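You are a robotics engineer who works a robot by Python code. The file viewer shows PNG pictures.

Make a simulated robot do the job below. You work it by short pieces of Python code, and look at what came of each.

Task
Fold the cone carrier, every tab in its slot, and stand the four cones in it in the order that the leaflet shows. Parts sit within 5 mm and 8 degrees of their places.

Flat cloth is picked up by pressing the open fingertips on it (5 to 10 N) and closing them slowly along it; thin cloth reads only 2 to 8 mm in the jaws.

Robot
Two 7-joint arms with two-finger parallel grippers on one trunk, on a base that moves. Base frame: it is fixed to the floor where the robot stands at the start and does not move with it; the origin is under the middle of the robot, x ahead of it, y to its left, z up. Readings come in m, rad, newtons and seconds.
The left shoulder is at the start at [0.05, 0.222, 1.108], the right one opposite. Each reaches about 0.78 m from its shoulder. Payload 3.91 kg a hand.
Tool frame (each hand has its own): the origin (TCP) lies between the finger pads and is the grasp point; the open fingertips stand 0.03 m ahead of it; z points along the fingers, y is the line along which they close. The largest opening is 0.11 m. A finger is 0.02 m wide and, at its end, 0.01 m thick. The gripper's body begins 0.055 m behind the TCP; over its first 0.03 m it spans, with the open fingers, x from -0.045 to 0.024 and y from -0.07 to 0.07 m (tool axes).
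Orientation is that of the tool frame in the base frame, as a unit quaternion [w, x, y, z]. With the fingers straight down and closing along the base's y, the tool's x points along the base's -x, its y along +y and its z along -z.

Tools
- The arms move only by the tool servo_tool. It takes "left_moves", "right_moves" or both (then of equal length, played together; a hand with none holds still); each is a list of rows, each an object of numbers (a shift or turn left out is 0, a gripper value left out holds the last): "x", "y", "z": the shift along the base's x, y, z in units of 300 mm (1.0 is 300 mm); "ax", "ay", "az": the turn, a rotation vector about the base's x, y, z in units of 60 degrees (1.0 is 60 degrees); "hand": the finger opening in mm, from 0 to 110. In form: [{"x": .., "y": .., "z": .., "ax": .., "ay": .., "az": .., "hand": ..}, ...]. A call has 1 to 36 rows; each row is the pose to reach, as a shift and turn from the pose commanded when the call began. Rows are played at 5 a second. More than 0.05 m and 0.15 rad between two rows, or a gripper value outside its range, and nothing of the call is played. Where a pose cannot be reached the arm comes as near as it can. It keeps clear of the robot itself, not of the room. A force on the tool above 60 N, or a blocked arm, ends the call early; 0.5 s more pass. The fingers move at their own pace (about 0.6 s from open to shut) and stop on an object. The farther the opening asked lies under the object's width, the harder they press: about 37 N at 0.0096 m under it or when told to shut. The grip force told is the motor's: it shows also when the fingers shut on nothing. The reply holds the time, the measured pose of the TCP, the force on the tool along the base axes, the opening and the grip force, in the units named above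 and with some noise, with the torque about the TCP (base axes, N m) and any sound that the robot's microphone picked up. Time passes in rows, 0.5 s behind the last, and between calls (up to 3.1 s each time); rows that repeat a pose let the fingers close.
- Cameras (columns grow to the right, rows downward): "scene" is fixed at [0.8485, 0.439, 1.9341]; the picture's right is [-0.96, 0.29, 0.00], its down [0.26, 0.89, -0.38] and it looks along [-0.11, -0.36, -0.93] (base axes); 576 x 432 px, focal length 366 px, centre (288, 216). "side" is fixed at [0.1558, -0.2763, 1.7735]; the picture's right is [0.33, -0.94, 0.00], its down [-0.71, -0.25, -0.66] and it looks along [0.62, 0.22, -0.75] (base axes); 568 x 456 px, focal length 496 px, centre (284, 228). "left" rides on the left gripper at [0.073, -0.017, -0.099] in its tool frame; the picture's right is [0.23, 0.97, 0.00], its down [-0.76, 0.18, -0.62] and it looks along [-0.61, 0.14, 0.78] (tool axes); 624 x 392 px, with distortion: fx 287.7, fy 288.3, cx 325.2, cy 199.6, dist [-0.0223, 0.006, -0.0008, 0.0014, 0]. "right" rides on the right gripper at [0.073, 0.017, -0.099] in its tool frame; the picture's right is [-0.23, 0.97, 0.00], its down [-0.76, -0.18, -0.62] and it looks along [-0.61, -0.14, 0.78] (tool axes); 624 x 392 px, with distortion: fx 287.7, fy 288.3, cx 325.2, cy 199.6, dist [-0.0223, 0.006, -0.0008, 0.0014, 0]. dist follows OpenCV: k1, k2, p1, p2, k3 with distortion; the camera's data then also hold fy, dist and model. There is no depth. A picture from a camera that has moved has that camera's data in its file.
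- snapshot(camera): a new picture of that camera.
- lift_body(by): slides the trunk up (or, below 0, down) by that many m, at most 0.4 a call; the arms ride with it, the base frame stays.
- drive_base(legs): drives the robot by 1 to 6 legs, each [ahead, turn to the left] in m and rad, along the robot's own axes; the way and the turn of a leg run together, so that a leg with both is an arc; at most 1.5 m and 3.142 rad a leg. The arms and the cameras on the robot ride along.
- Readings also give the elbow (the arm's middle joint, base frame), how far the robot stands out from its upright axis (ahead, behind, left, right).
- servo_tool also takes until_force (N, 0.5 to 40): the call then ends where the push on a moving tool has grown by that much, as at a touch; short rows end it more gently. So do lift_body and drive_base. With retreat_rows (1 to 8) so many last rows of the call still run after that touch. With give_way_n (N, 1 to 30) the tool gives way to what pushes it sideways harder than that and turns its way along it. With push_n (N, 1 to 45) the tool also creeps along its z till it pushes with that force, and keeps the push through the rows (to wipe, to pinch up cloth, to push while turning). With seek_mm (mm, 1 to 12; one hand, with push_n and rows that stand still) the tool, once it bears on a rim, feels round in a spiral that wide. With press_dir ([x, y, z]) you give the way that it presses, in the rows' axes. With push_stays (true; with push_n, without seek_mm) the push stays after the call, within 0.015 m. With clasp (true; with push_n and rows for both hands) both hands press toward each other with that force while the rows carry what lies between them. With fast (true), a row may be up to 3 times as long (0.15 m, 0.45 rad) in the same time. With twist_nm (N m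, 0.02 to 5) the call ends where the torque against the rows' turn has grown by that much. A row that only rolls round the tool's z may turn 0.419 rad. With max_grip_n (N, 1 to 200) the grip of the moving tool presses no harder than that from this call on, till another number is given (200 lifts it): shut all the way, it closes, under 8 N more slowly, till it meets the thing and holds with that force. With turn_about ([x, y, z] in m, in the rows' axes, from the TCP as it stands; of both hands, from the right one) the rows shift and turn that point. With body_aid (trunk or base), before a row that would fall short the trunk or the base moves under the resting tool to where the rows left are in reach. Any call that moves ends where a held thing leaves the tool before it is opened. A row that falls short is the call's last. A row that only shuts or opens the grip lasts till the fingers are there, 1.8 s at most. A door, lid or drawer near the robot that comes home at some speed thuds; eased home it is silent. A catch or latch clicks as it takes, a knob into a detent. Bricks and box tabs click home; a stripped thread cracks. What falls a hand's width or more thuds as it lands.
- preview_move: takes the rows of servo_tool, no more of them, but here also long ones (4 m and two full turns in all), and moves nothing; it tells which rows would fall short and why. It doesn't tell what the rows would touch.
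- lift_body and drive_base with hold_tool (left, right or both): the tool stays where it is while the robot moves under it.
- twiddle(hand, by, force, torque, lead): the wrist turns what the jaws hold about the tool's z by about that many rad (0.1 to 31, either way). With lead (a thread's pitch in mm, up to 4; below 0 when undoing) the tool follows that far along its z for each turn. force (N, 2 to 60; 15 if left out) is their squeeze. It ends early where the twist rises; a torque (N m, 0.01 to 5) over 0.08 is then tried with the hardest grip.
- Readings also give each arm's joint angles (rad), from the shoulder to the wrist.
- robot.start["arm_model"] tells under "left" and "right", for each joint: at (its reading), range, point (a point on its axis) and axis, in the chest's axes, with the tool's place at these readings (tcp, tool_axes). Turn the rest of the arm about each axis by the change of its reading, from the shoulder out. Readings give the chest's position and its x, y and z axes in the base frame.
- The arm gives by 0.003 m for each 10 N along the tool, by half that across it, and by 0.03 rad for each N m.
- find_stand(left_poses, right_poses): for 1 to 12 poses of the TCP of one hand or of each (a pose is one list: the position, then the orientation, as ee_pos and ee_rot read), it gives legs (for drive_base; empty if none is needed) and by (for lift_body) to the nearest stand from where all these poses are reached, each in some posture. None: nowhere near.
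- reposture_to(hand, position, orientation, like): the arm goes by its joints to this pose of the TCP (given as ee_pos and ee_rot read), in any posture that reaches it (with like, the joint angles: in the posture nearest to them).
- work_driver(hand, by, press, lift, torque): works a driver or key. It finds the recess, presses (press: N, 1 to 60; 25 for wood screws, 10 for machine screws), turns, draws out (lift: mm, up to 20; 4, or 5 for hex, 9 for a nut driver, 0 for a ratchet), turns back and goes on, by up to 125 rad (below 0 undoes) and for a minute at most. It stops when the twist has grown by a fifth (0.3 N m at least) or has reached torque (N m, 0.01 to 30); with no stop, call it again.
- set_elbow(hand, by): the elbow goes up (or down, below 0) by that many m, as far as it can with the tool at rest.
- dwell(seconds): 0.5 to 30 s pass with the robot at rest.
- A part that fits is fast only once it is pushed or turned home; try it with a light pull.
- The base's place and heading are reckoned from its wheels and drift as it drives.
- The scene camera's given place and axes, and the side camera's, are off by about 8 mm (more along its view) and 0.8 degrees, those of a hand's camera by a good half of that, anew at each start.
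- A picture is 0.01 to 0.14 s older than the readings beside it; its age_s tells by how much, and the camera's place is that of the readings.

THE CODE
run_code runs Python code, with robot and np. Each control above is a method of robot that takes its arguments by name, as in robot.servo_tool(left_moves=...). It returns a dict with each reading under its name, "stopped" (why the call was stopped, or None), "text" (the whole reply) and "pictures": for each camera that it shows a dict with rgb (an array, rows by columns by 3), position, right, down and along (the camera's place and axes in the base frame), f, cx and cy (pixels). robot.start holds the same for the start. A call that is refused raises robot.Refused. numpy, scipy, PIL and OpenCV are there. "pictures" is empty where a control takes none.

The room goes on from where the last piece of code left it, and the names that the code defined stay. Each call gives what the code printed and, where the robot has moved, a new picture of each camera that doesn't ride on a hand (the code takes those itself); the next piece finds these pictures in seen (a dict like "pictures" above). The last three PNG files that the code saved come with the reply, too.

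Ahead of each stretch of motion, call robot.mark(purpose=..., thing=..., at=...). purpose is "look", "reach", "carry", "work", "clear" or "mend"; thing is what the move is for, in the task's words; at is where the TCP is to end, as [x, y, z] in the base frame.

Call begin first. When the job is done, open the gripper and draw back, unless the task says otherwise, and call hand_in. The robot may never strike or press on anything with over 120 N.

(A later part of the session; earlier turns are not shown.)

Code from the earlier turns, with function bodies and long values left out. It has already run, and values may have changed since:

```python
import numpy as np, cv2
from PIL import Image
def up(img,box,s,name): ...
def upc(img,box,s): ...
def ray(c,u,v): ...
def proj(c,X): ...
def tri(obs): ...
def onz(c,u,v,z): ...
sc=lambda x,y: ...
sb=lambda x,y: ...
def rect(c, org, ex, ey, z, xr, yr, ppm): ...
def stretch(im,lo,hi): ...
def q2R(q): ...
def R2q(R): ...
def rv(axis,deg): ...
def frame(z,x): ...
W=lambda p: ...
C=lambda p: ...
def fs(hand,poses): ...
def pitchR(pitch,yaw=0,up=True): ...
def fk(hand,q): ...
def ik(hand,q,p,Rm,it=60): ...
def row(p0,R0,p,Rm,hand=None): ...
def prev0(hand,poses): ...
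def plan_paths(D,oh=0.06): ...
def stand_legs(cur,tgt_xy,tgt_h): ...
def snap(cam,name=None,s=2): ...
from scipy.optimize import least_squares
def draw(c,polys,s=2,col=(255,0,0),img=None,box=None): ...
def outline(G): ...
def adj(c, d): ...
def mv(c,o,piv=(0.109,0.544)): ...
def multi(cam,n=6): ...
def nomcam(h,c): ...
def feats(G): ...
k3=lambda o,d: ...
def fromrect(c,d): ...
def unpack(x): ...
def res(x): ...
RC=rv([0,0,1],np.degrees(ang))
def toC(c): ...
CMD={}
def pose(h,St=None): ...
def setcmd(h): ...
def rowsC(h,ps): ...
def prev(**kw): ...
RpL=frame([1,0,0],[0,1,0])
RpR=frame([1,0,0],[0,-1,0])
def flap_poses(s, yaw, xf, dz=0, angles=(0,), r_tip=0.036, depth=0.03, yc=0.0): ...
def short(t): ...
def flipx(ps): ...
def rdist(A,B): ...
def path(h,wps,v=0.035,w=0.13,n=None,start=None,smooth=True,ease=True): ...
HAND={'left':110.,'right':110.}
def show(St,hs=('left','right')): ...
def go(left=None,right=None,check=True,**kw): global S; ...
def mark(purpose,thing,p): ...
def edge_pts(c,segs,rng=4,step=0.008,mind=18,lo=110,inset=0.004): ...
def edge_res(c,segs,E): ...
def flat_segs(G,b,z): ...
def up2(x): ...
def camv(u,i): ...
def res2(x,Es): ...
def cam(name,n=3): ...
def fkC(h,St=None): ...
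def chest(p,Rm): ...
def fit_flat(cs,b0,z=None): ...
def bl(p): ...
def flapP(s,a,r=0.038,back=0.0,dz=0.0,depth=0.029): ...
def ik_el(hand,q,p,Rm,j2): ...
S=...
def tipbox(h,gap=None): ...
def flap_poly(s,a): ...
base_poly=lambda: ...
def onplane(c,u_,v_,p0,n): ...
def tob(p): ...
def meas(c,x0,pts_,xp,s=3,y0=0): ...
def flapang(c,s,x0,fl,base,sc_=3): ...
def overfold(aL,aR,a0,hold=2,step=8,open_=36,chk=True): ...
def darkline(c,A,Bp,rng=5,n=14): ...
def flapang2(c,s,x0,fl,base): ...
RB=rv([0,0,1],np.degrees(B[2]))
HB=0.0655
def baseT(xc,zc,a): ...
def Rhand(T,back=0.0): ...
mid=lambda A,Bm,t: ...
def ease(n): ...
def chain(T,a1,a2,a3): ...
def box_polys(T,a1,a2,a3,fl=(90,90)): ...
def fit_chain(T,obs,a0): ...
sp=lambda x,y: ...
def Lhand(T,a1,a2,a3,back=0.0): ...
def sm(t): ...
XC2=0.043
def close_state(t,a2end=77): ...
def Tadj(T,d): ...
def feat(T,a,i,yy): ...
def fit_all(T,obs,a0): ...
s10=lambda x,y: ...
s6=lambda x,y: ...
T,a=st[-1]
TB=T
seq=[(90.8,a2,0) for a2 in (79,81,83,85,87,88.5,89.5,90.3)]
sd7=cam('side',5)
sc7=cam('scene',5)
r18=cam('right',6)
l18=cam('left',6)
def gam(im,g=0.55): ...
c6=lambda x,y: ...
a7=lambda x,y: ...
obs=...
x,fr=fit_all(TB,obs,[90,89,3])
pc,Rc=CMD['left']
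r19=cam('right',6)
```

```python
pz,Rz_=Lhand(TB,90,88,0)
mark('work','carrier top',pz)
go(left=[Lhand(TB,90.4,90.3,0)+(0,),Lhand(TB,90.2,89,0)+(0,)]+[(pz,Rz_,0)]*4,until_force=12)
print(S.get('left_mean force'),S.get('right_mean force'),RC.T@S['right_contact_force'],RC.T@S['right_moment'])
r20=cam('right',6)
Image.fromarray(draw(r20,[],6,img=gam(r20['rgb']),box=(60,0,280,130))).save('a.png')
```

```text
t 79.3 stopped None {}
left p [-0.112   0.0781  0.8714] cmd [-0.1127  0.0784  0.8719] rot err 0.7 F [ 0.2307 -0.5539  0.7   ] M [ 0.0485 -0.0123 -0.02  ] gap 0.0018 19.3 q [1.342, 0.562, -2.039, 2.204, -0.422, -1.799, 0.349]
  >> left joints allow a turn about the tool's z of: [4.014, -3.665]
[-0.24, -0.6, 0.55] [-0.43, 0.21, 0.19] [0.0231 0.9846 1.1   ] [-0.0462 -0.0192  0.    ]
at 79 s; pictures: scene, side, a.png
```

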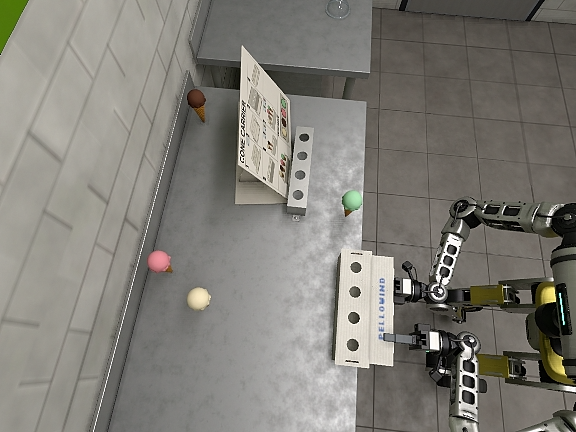

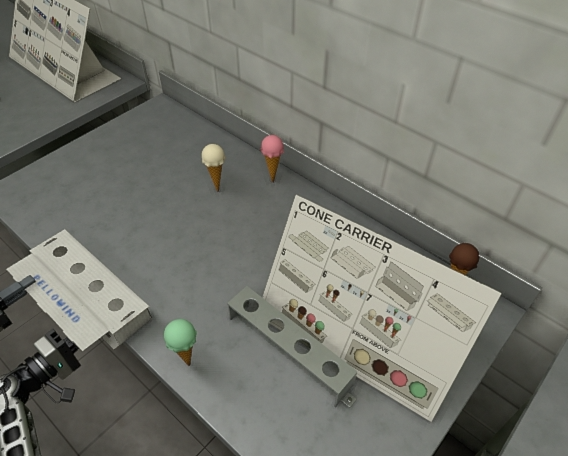

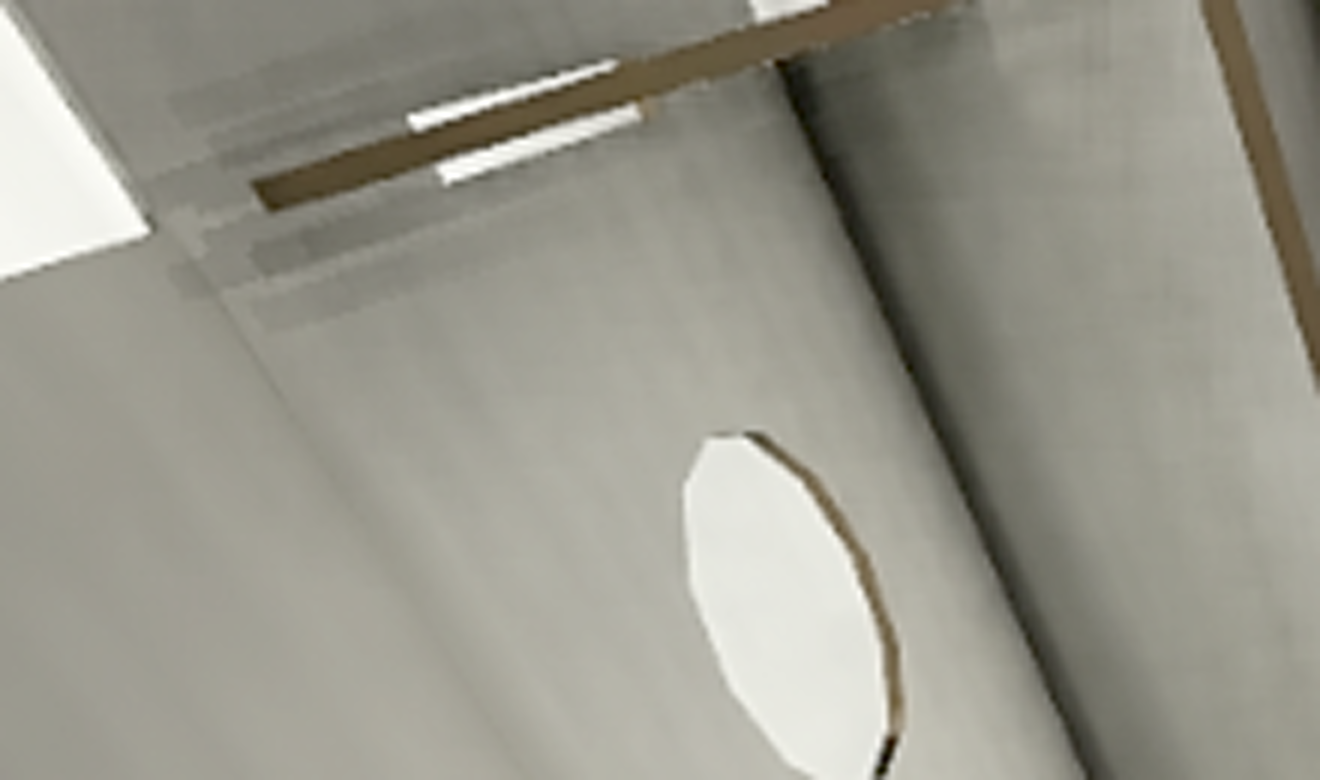

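```python
XC3=XC2+0.003; TB=baseT(XC3,0.801,0)
Lc=Lhand(TB,90.3,90.2,-5)
mark('work','carrier top',Lc[0])
go(left=[Lhand(baseT(XC2+0.001,0.801,0),90.2,89.3,-2)+(0,),Lc+(0,),Lc+(0,),Lc+(0,)],right=[Rhand(baseT(XC2+0.001,0.801,0))+(0,)]+[Rhand(TB)+(0,)]*3)
print(S.get('left_mean force'))
GR=0.070; YP=-0.055
def Rpress(tilt,dz=0.0,e=0.007,T=None):
    o,Rb=T or TB; Rm=Rb@rv([0,1,0],90+tilt)@RpR
    c=o+Rb@np.array([-e,YP,HB+0.001+dz])
    return c-Rm@np.array([0,-GR/2,0.03]),Rm
g=Rhand(TB); top=Rpress(3,0.015)
wps=[(g[0]+[-0.03,0,0],g[1],18),(g[0]+[-0.088,0,0.003],g[1],18),(np.array([-0.15,-0.07,0.92]),RB@rv([0,1,0],35)@RpR,30),(np.array([-0.07,-0.06,0.955]),RB@rv([0,1,0],72)@RpR,60),top+(70,)]
prr=[g+(18,)]+path('right',wps,v=0.03,w=0.135)
prr=[(p,Rm,max(h,18)) for p,Rm,h in prr]
print(prev(right=prr+[Rpress(3,-0.002),Rpress(0,-0.002)]))
for p,Rm,h in prr: print((p+Rm@[0,h/2000+0.01,0.03]).round(3)[[0,2]],(p+Rm@[0,-h/2000-0.01,0.03]).round(3)[[0,2]],end=' | ')
```

```text
t 80.2 stopped None {}
left p [-0.1091  0.0797  0.8697] cmd [-0.11    0.0784  0.8709] rot err 0.6 F [ 0.6538 -0.2693  1.9   ] M [-0.0877 -0.1015  0.04  ] gap 0.0018 19.3 q [1.351, 0.572, -2.014, 2.213, -0.367, -1.772, 0.337]
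right p [-0.0613 -0.0714  0.8006] cmd [-0.0619 -0.0714  0.801 ] rot err 0.2 F [-2.0539 -0.5307 -0.1   ] M [-0.0554 -0.0231  0.04  ] gap 0.0013 22.0 q [0.646, 0.4, -1.349, 1.756, -0.869, -1.232, 0.037]
  >> left joints allow a turn about the tool's z of: [4.014, -3.84]
  >> right joints allow a turn about the tool's z of: [3.316, -3.84]
[0.41, 0.35, 1.16]
every row is in reach
[-0.032  0.782] [-0.032  0.82 ] | [-0.046  0.782] [-0.046  0.82 ] | [-0.077  0.782] [-0.077  0.82 ] | [-0.111  0.784] [-0.111  0.822] | [-0.121  0.786] [-0.119  0.825] | [-0.124  0.801] [-0.117  0.841] | [-0.128  0.827] [-0.115  0.869] | [-0.133  0.856] [-0.113  0.898] | [-0.138  0.878] [-0.112  0.919] | [-0.142  0.887] [-0.108  0.928] | [-0.139  0.894] [-0.096  0.935] | [-0.13   0.901] [-0.077  0.94 ] | [-0.118  0.908] [-0.055  0.942] | [-0.104  0.913] [-0.032  0.941] | [-0.091  0.914] [-0.012  0.934] | [-0.073  0.907] [0.011 0.918] | [-0.052  0.894] [0.036 0.895] | [-0.041  0.887] [0.049 0.882] |
at 80 s; pictures: scene, side
```

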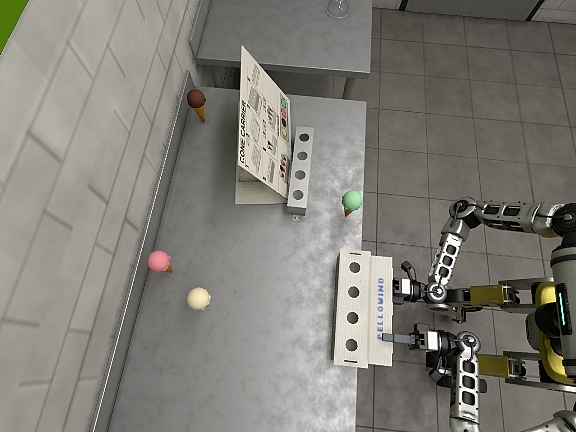

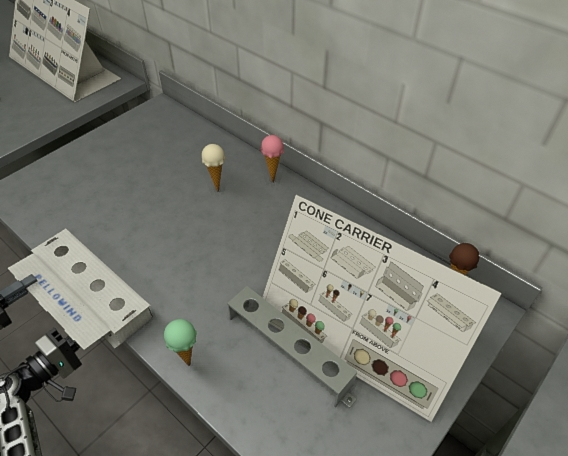

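```python
wps=[(g[0]+[-0.03,0,0],g[1],18),(g[0]+[-0.10,0,0.003],g[1],18),(np.array([-0.162,-0.07,0.92]),RB@rv([0,1,0],33)@RpR,30),(np.array([-0.07,-0.06,0.955]),RB@rv([0,1,0],72)@RpR,60),top+(70,)]
HAND['right']=18
prr=[g+(18,)]+path('right',wps,v=0.03,w=0.135)
mark('reach','carrier top',Rpress(3)[0])
go(right=prr)
print(RC.T@S['left_contact_force'],RC.T@S['left_moment'])
r21=cam('right'); l21=cam('left'); sd8=cam('side')
pp=box_polys(TB,90,90,-5)
Image.fromarray(draw(r21,pp+tipbox('right'),2)).save('a.png'); Image.fromarray(draw(l21,pp,2)).save('b.png'); Image.fromarray(draw(sd8,pp,5,box=(0,190,200,380))).save('c.png')
```

```text
t 86.4 stopped None {}
right p [ 0.0069 -0.0555  0.9133] cmd [ 0.0058 -0.0562  0.9143] rot err 0.3 F [ 0.4154  0.8231 -0.5   ] M [ 0.0431 -0.0254  0.02  ] gap 0.0699 0.1 q [1.66, -0.103, -1.524, 0.513, 1.609, -1.712, -0.997]
  >> right joints allow a turn about the tool's z of: [4.014, -1.92]
[0.3847 1.6769 1.2   ] [-0.0208 -0.1062  0.    ]
at 86 s; pictures: scene, side, a.png, b.png, c.png
```

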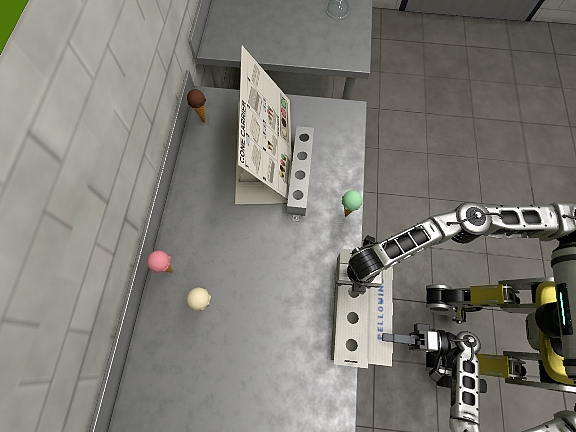

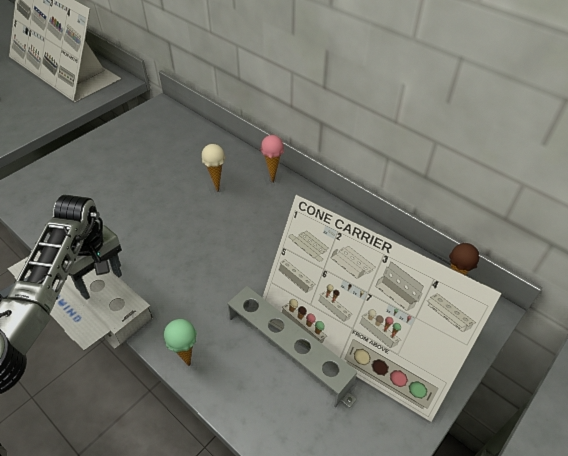

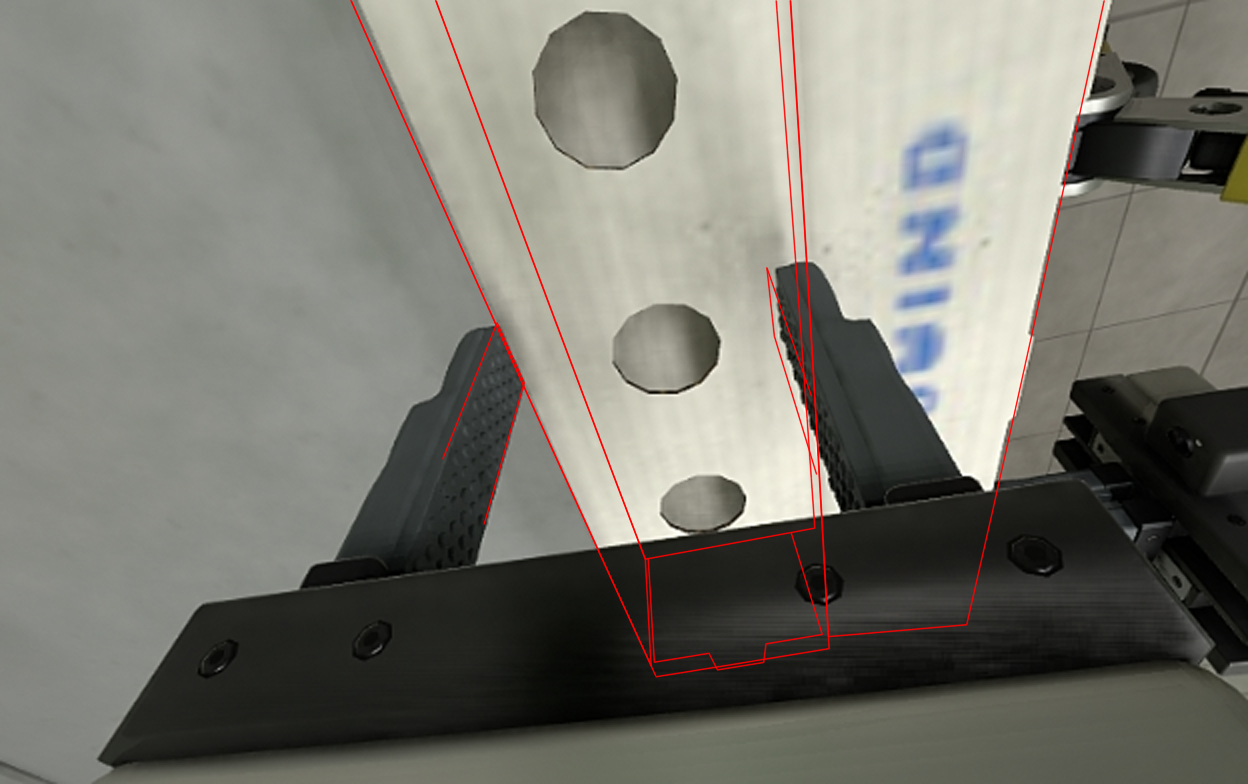

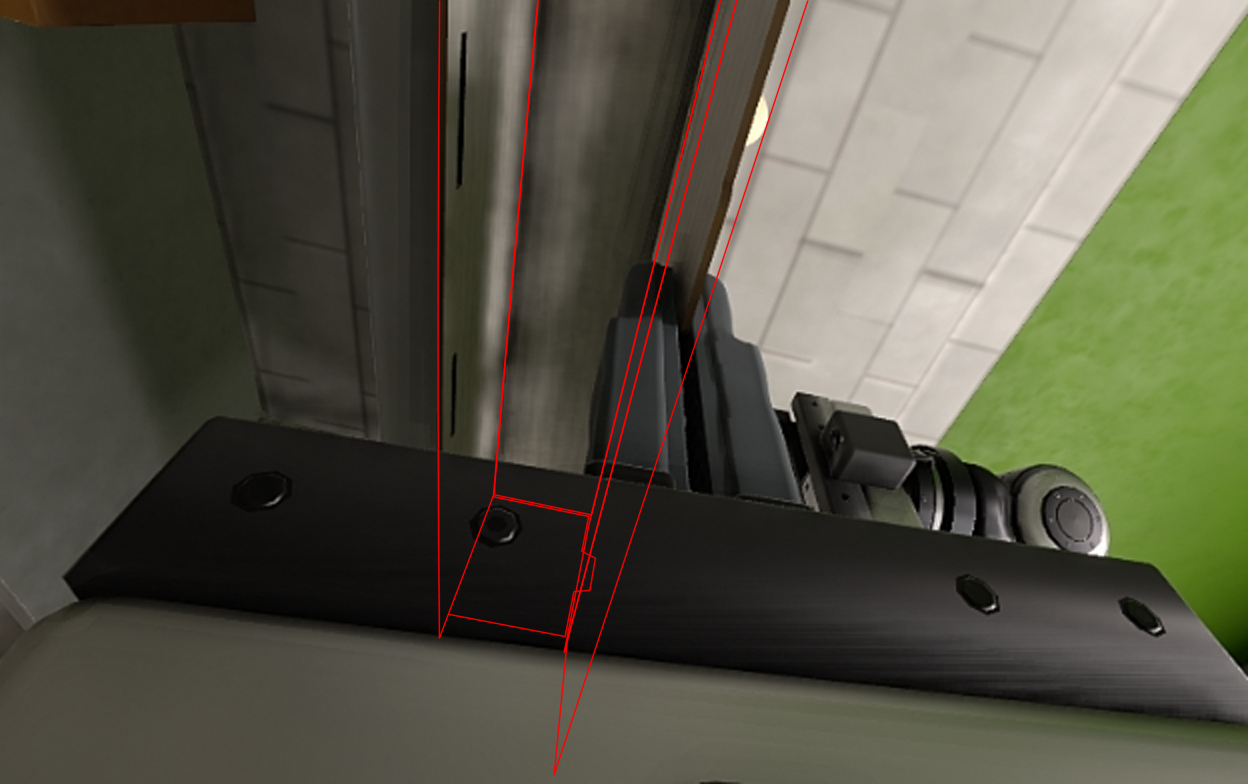

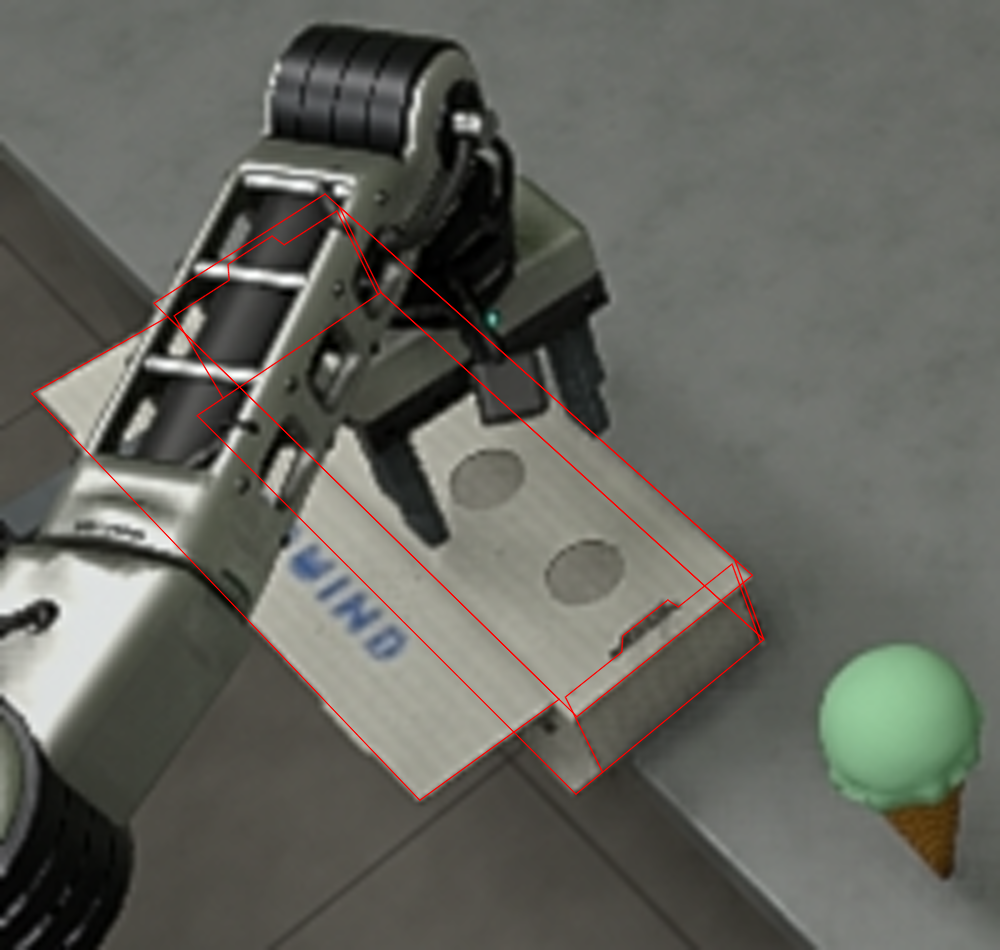

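```python
ER=0.0085
mark('work','carrier top',Rpress(3,0,ER)[0])
go(right=[Rpress(3,dz,ER)+(70,) for dz in (0.010,0.005,0.002,0.0,-0.001,-0.002,-0.003,-0.004)],until_force=5)
p,Rm=pose('right'); print('rear tip',p+Rm@[0,-GR/2,0.03],'front tip',p+Rm@[0,GR/2,0.03]); print(RC.T@S['left_contact_force'])
```

```text
t 88.8 stopped stopped in row 8 (right hand): the force on the tool changed by as much as was asked; the commanded pose now lies on the row's line, as far along as the tool got {}
right p [ 0.005  -0.0552  0.8982] cmd [ 0.005  -0.0552  0.8982] rot err 0.4 F [ 0.3 -0.2  1.5] M [ 0.0354 -0.0069 -0.05  ] gap 0.0698 0.0 q [1.63, -0.079, -1.524, 0.565, 1.592, -1.688, -0.969]
  >> right joints allow a turn about the tool's z of: [3.84, -1.92]
  >> stopped in row 8 (right hand): the force on the tool changed by as much as was asked; the commanded pose now lies on the row's line, as far along as the tool got
rear tip [ 0.0385 -0.0551  0.8665] front tip [-0.0314 -0.0556  0.87  ]
[-0.1538  0.3692  1.2   ]
at 89 s; pictures: scene, side
```

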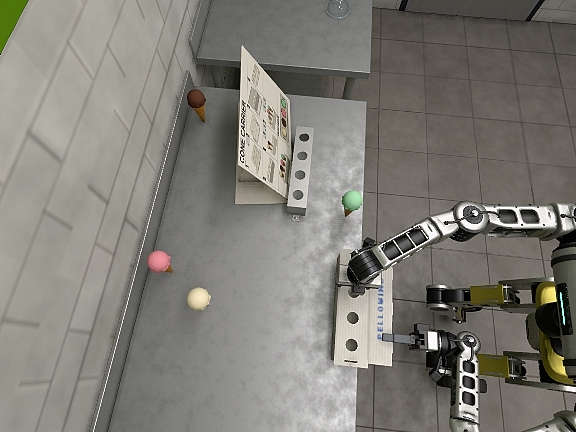

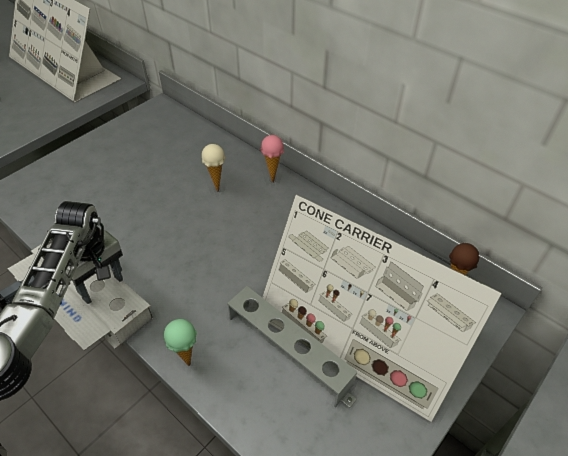

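```python
pR,RR=CMD['right']
mark('work','carrier top',pR)
go(right=[(pR,RR)]*4,push_n=8,press_dir=[0,0,-1],push_stays=True)
X3=-0.0455; Z3=0.8655; PSI=20
RLp=RB@rv([0,1,0],PSI)@RpL
def Lpush(a3,lift=0.0,off=0.0,r1=0.048):
    K=np.array([X3,0.078,Z3+lift]); a=np.radians(a3); d=RB@np.array([-np.cos(a),0,-np.sin(a)]); n=RB@np.array([-np.sin(a),0,np.cos(a)])
    if a3<=90-PSI: c,r=np.array([0,0.055,0.03]),r1
    else: c,r=np.array([0,0.063,0.03]),r1-0.008
    return K+r*d+(0.001+off)*n-RLp@c,RLp,110
pl0,Rl0=CMD['left']; first=Lpush(0,0.003,0.006)
Lrows=[(pl0+[-0.002,0,0.002],Rl0,50),((pl0+first[0])/2+[0,0,0.008],mid(Rl0,RLp,0.35),110),(first[0]+[0.002,0,0.008],mid(Rl0,RLp,0.75),110),first]
Lrows+=[Lpush(a,0.0045*sm((a-40)/32)) for a in (8,20,32,44,54,63,70,75,78,78,78)]
mark('work','front wall',Lrows[-1][0])
go(left=Lrows)
print('R',RC.T@S['right_contact_force'],RC.T@S['right_moment'],S.get('left_mean force'),S.get('right_mean force'),pose('right')[0])
l22=cam('left'); r22=cam('right')
Image.fromarray(draw(l22,[],2,img=gam(l22['rgb'],0.7))).save('a.png'); Image.fromarray(draw(r22,[],2)).save('b.png')
```

```text
t 89.7 stopped None {}
right p [ 0.005  -0.0546  0.8996] cmd [ 0.005  -0.0546  0.8996] rot err 0.6 F [-2.0155 -1.923   8.2   ] M [ 0.0015 -0.2377  0.02  ] gap 0.069 0.1 q [1.628, -0.075, -1.522, 0.576, 1.588, -1.682, -0.963]
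  >> right joints allow a turn about the tool's z of: [3.84, -1.92]
t 92.8 stopped None {}
left p [-0.1076  0.0778  0.7809] cmd [-0.1045  0.0778  0.7821] rot err 0.5 F [-2.0615  0.0078  0.3   ] M [ 0.0085 -0.0723  0.02  ] gap 0.11 0.1 q [1.218, 0.564, -1.988, 2.072, -0.215, -1.588, 0.374]
  >> left joints allow a turn about the tool's z of: [4.014, -3.84]
R [ 2.5    -0.8001  9.7   ] [-0.0031 -0.4346 -0.01  ] [-2.59, 1.98, -0.58] [2.64, -0.93, 7.53] [ 0.0056 -0.0553  0.8983]
at 93 s; pictures: scene, side, a.png, b.png
```

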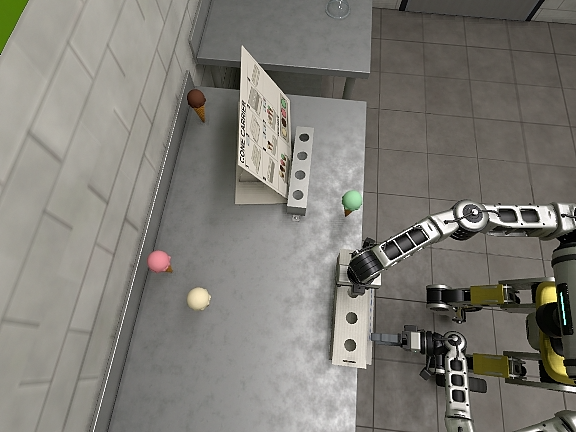

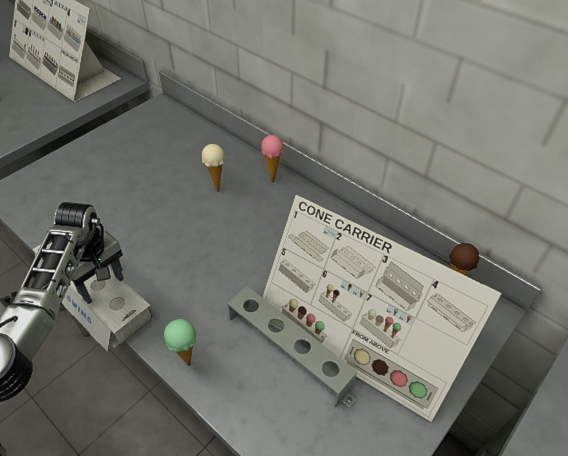

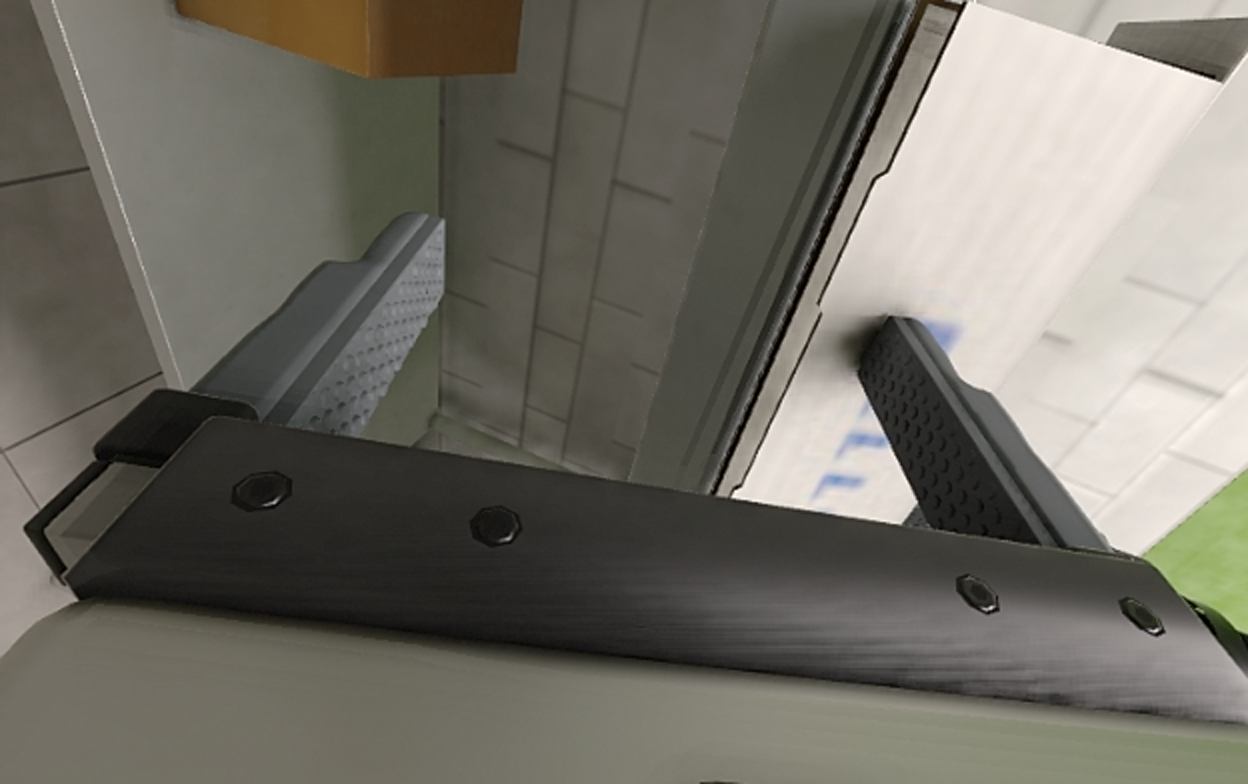

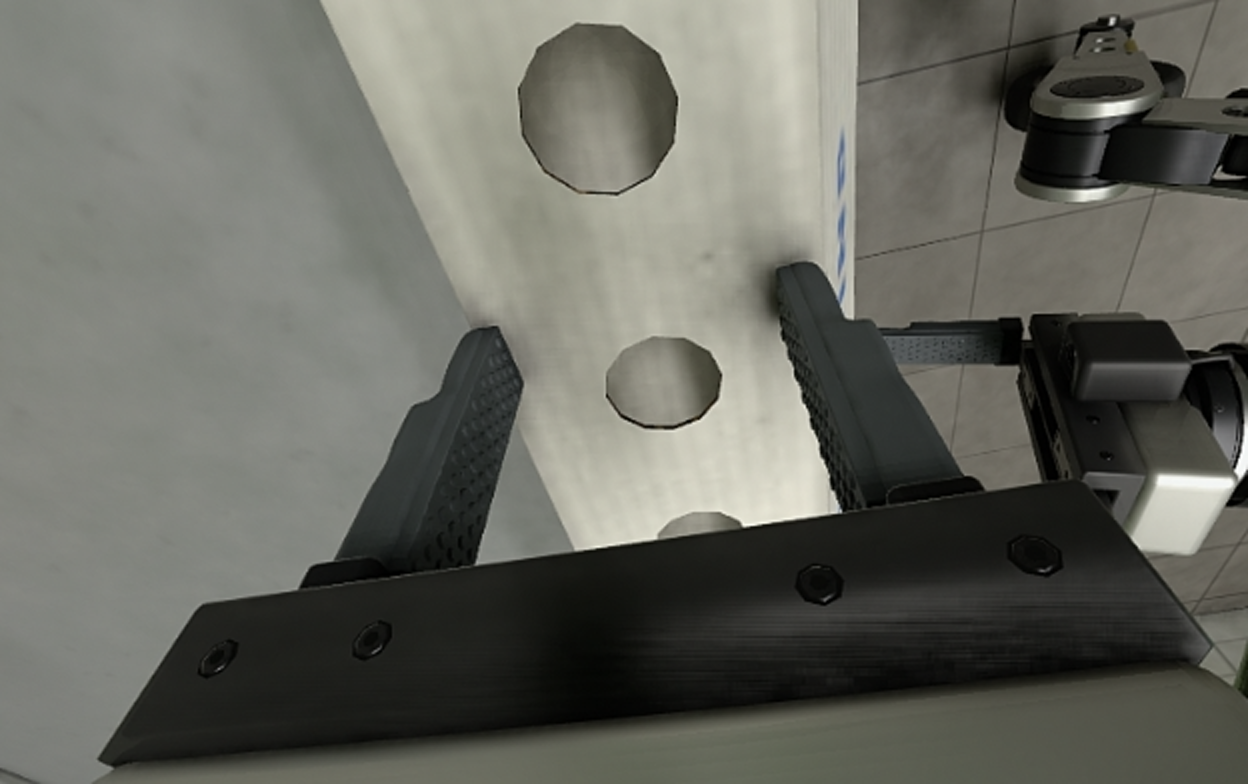

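```python
sd9=cam('side',5); sc9=cam('scene',5); l22=cam('left',5)
Image.fromarray(draw(sd9,[],6,box=(20,230,170,370))).save('c.png'); Image.fromarray(draw(sc9,[],7,box=(320,240,400,380))).save('a.png')
Image.fromarray(draw(l22,[],5,img=gam(l22['rgb'],0.7),box=(340,0,624,260))).save('b.png')
```

```text
at 93 s; pictures: c.png, a.png, b.png
```

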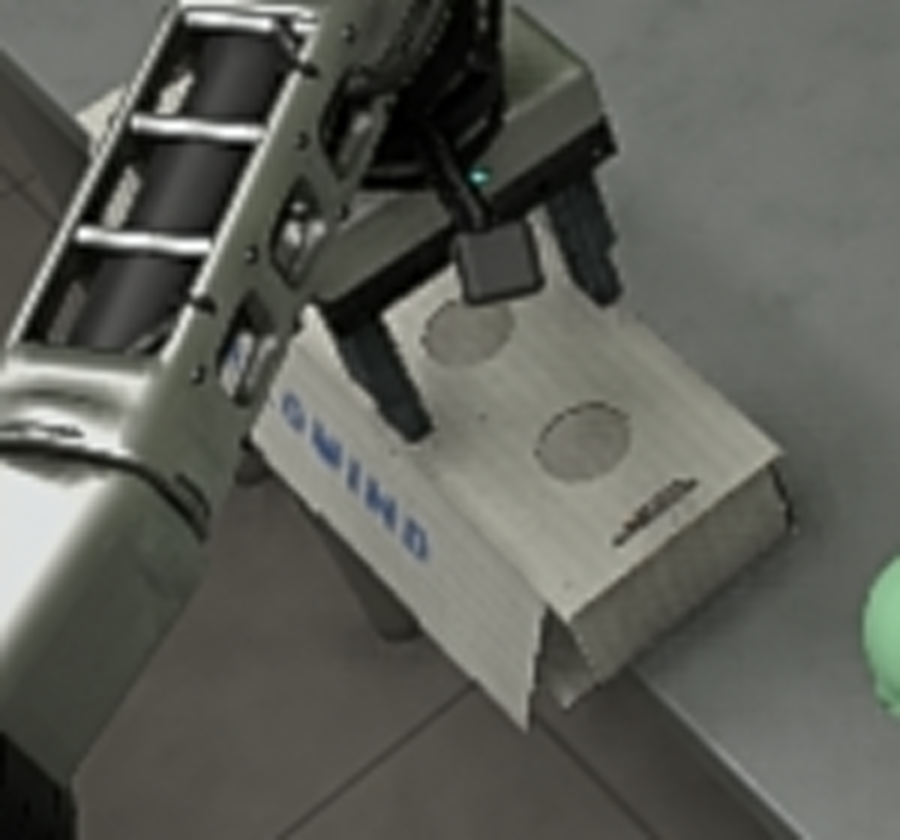

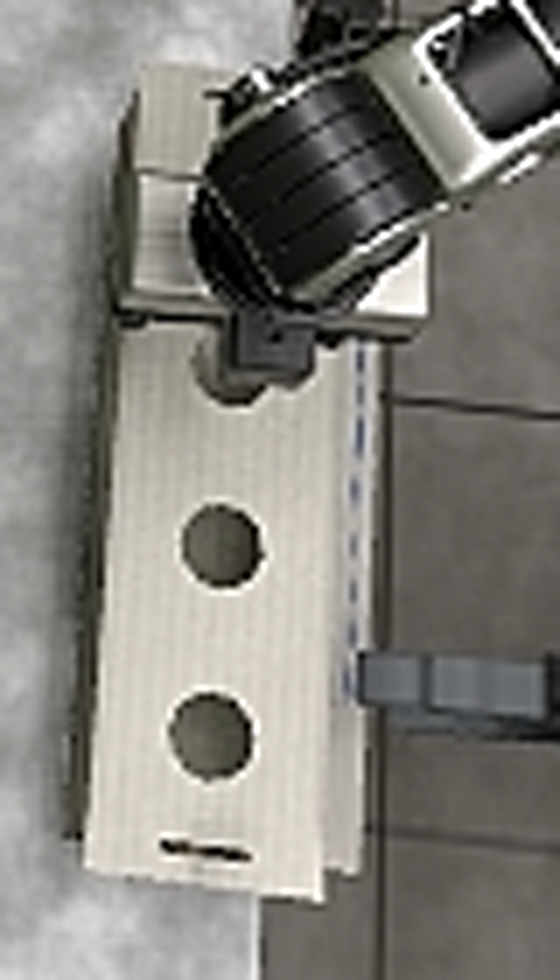

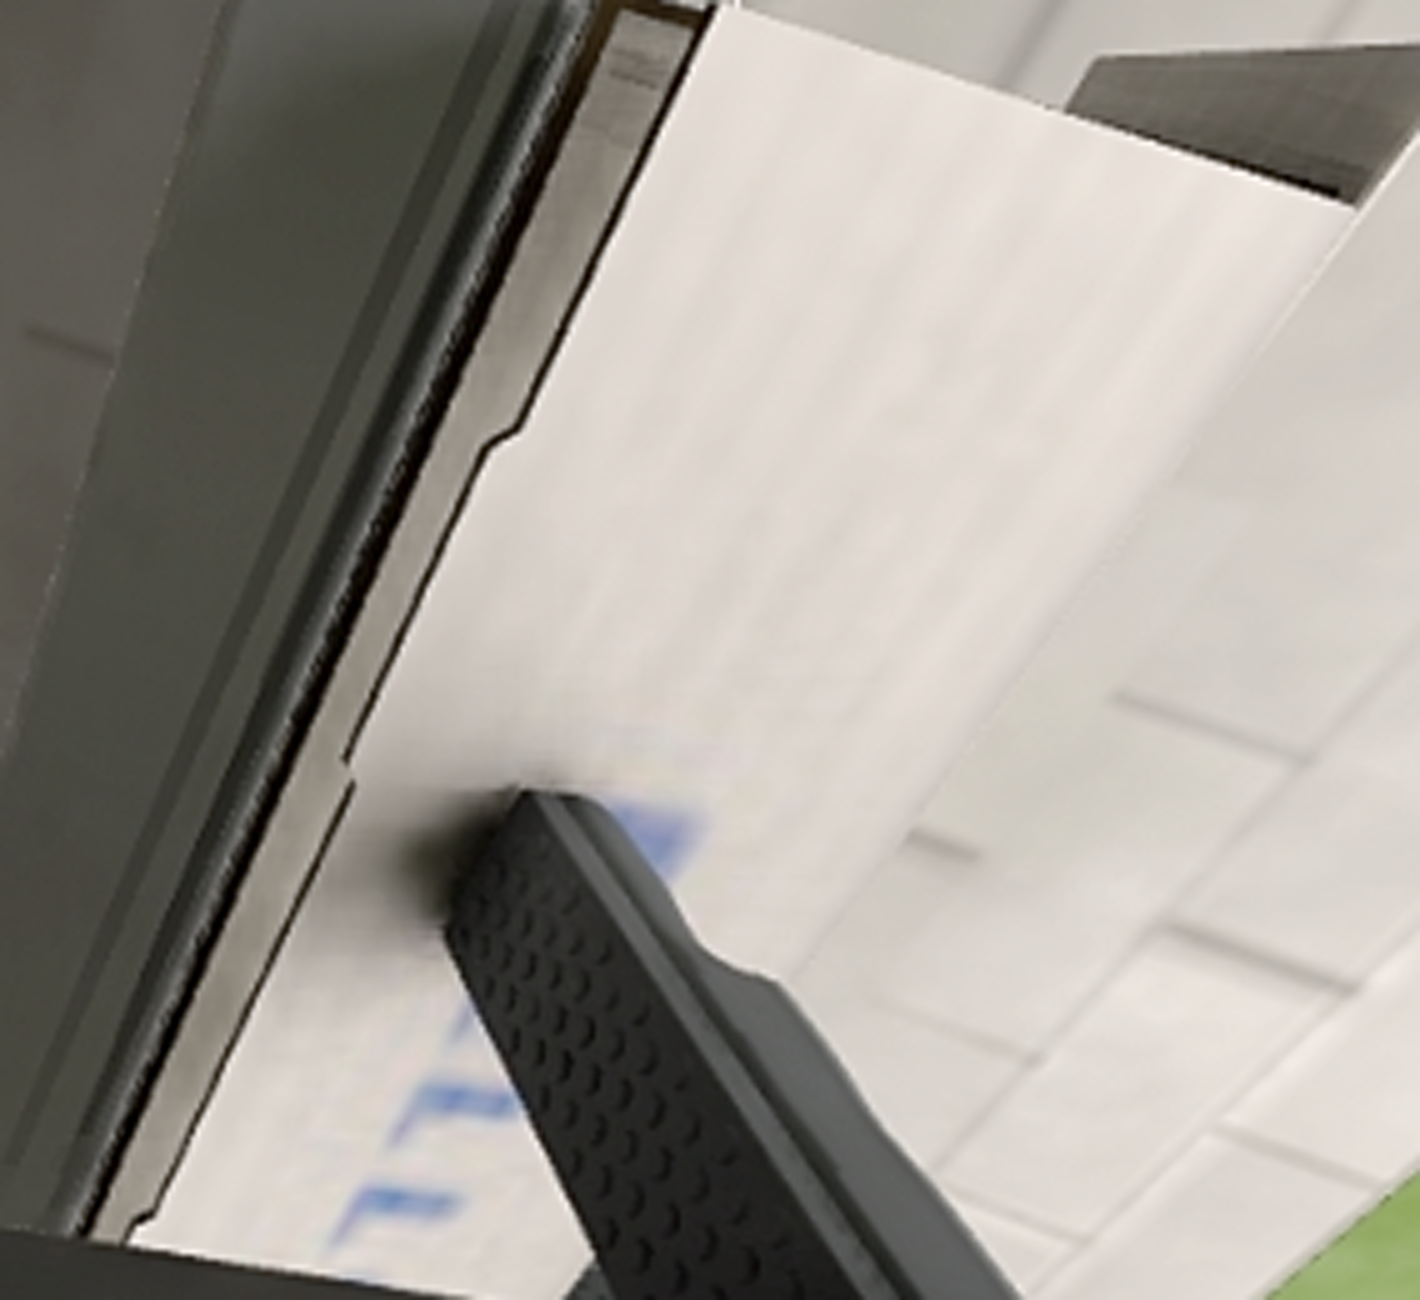

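```python
def fit_flatbase(T,obs,a0):
    def f(x):
        Tn=Tadj(T,[x[3],x[4],0,0,x[5],0]); r_=[]
        for c,i,yy,uv in obs: r_+=list(proj(c,feat(Tn,x[:3],i,yy))[0]-uv)
        return np.r_[r_,(x[:3]-a0)*0.02]
    s=least_squares(f,np.r_[a0,np.zeros(3)],x_scale=[1,1,1,.001,.001,1]); return s.x,s.fun
c6=lambda x,y:np.array([20+x/6,230+y/6]); a7=lambda x,y:np.array([320+x/7,240+y/7]); b5=lambda x,y:np.array([340+x/5,y/5])
obs=[(sd9,1,-.1616,c6(783,455)),(sd9,2,-.1616,c6(567,620)),(sd9,3,-.1496,c6(526,731)),(sd9,-1,-.1496,c6(567,711)),(sd9,0,-.1496,c6(795,528)),(sd9,2,-.1496,c6(545,603)),
(sc9,1,-.1616,a7(140,64)),(sc9,1,.1616,a7(84,869)),(sc9,2,.1616,a7(324,903)),(sc9,3,.1496,a7(359,874)),(sc9,0,.1496,a7(66,838)),
(l22,3,.1496,b5(718,5)),(l22,2,.1496,b5(1353,208)),(l22,1,.1616,b5(1095,60))]
x,fr=fit_flatbase(TB,obs,np.array([90,88,76.])); print(x,fr.round(1))
Tn=Tadj(TB,[x[3],x[4],0,0,x[5],0]); P_,Rs=chain(Tn,*x[:3]); print([p+0.079*Tn[1][:,1] for p in P_])
Image.fromarray(draw(l22,box_polys(Tn,*x[:3]),5,img=gam(l22['rgb'],0.7),box=(340,0,624,260))).save('b.png')
```

```text
[89.6804 91.2251 63.9092  0.0035  0.0019 -1.4929] [-0.7 -1.2 -0.3 -0.8 -1.  -0.4 -0.8 -0.8 -0.4 -0.5 -0.1 -1.5  0.4 -0.7
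 -0.7  0.2 -1.2  0.  -0.2  0.5 -0.1 -0.  -0.1 -0.4 -0.3  0.9  2.2  1.8
 -0.   0.1 -0.2]
[array([0.0512, 0.0799, 0.801 ]), array([0.0516, 0.0798, 0.8665]), array([-0.0384,  0.0818,  0.8651]), array([-0.0658,  0.0824,  0.8067])]
at 93 s; pictures: b.png
```

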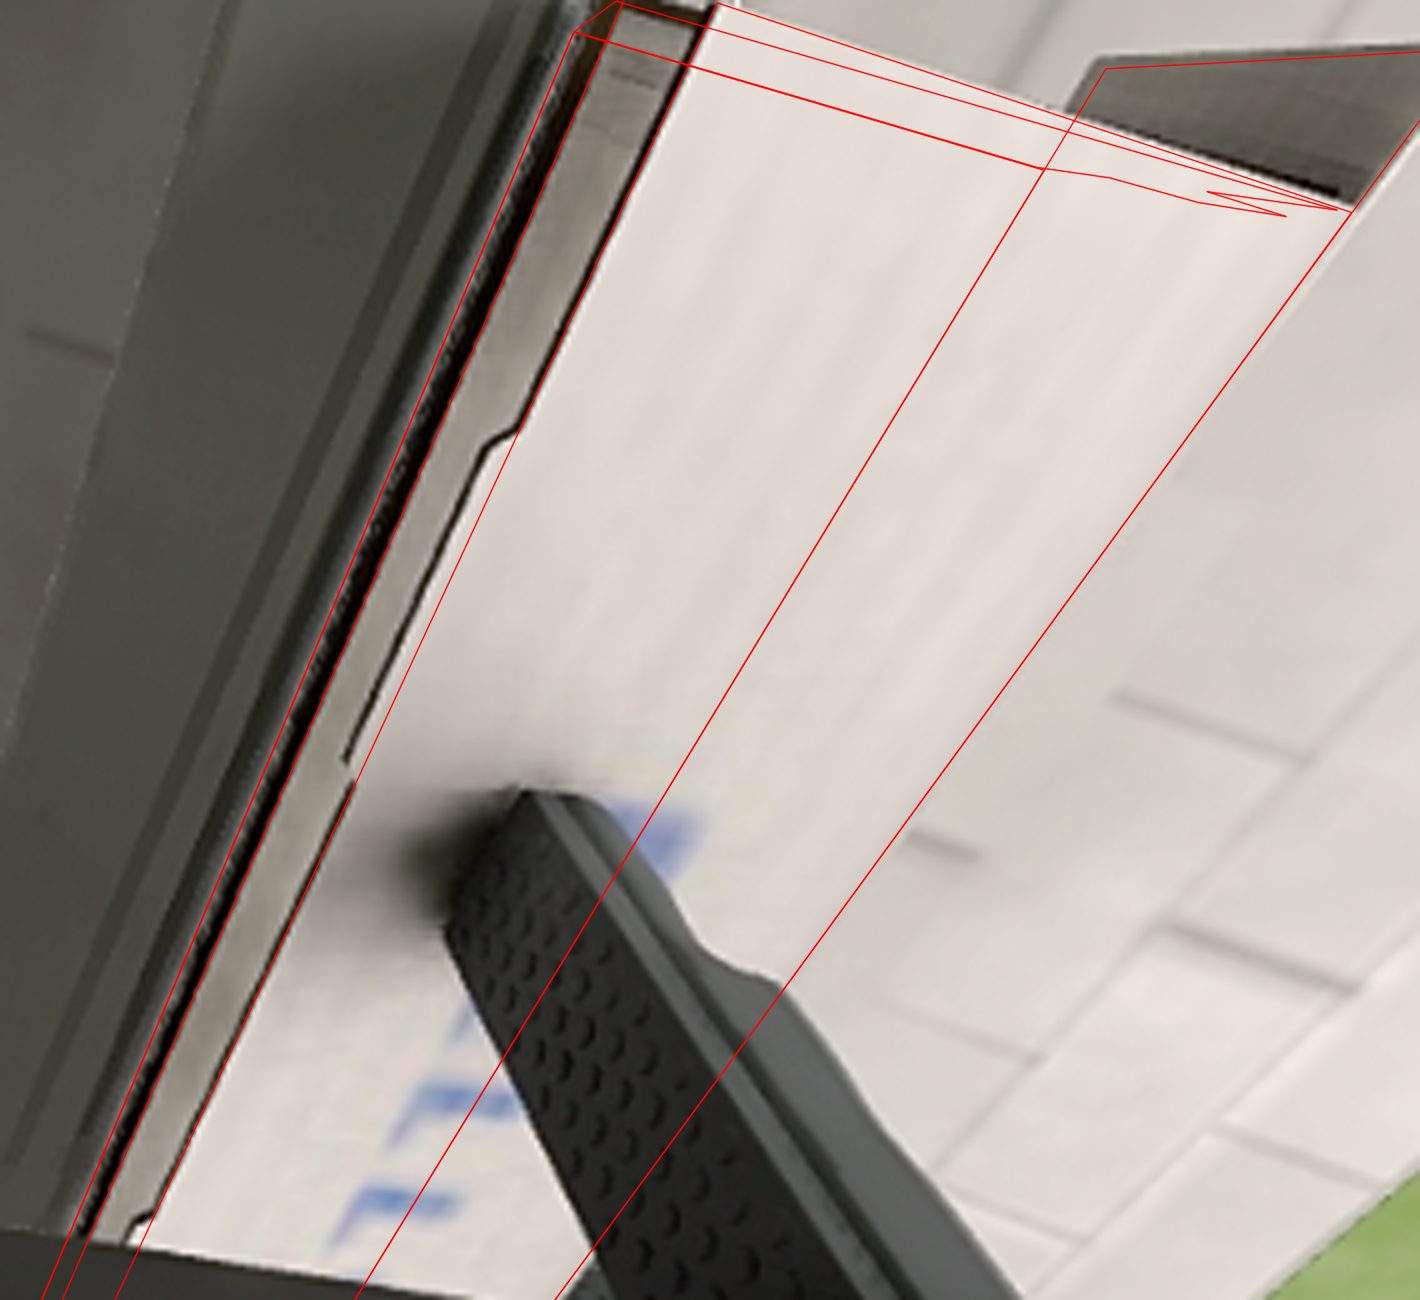

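```python
pL0,RLc=CMD['left']
sl=np.array([-0.0047,-0.098,-0.0055])
Lr=[(pL0+sl*t,RLc,110) for t in (0.1,0.33,0.58,0.82,0.96,1.0)]+[(pL0+sl+[dx,0,dz],RLc,110) for dx,dz in ((0.003,0.003),(0.007,0.005),(0.011,0.005),(0.011,0.005),(0.011,0.005))]
mark('work','front wall',Lr[-1][0])
go(left=Lr)
def forces():
    for h in ('left','right'): print(h,'mean F',RC.T@S.get(h+'_mean force',S[h+'_contact_force']),'M',RC.T@S[h+'_moment'],pose(h)[0])
forces()
l23=cam('left',5); sd10=cam('side',4); r23=cam('right')
Image.fromarray(draw(l23,[],5,img=gam(l23['rgb'],0.7),box=(340,0,624,260))).save('b.png'); Image.fromarray(draw(sd10,[],6,box=(20,230,170,370))).save('c.png');Image.fromarray(draw(r23,[],2)).save('a.png')
```

```text
t 95.2 stopped None {}
left p [-0.1001 -0.0209  0.7807] cmd [-0.0982 -0.0202  0.7816] rot err 0.7 F [-3.1385 -0.0076 -1.    ] M [ 0.0238 -0.1092  0.02  ] gap 0.1099 0.0 q [1.18, 0.239, -1.902, 1.841, -0.115, -1.669, 0.328]
  >> left joints allow a turn about the tool's z of: [4.014, -3.491]
left mean F [-3.4838  0.3794 -0.74  ] M [ 0.0238 -0.1092  0.02  ] [-0.1001 -0.0209  0.7807]
right mean F [ 3.3707 -1.304   7.79  ] M [-0.0223 -0.3885 -0.02  ] [ 0.0059 -0.0566  0.898 ]
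at 95 s; pictures: scene, side, b.png, c.png, a.png
```

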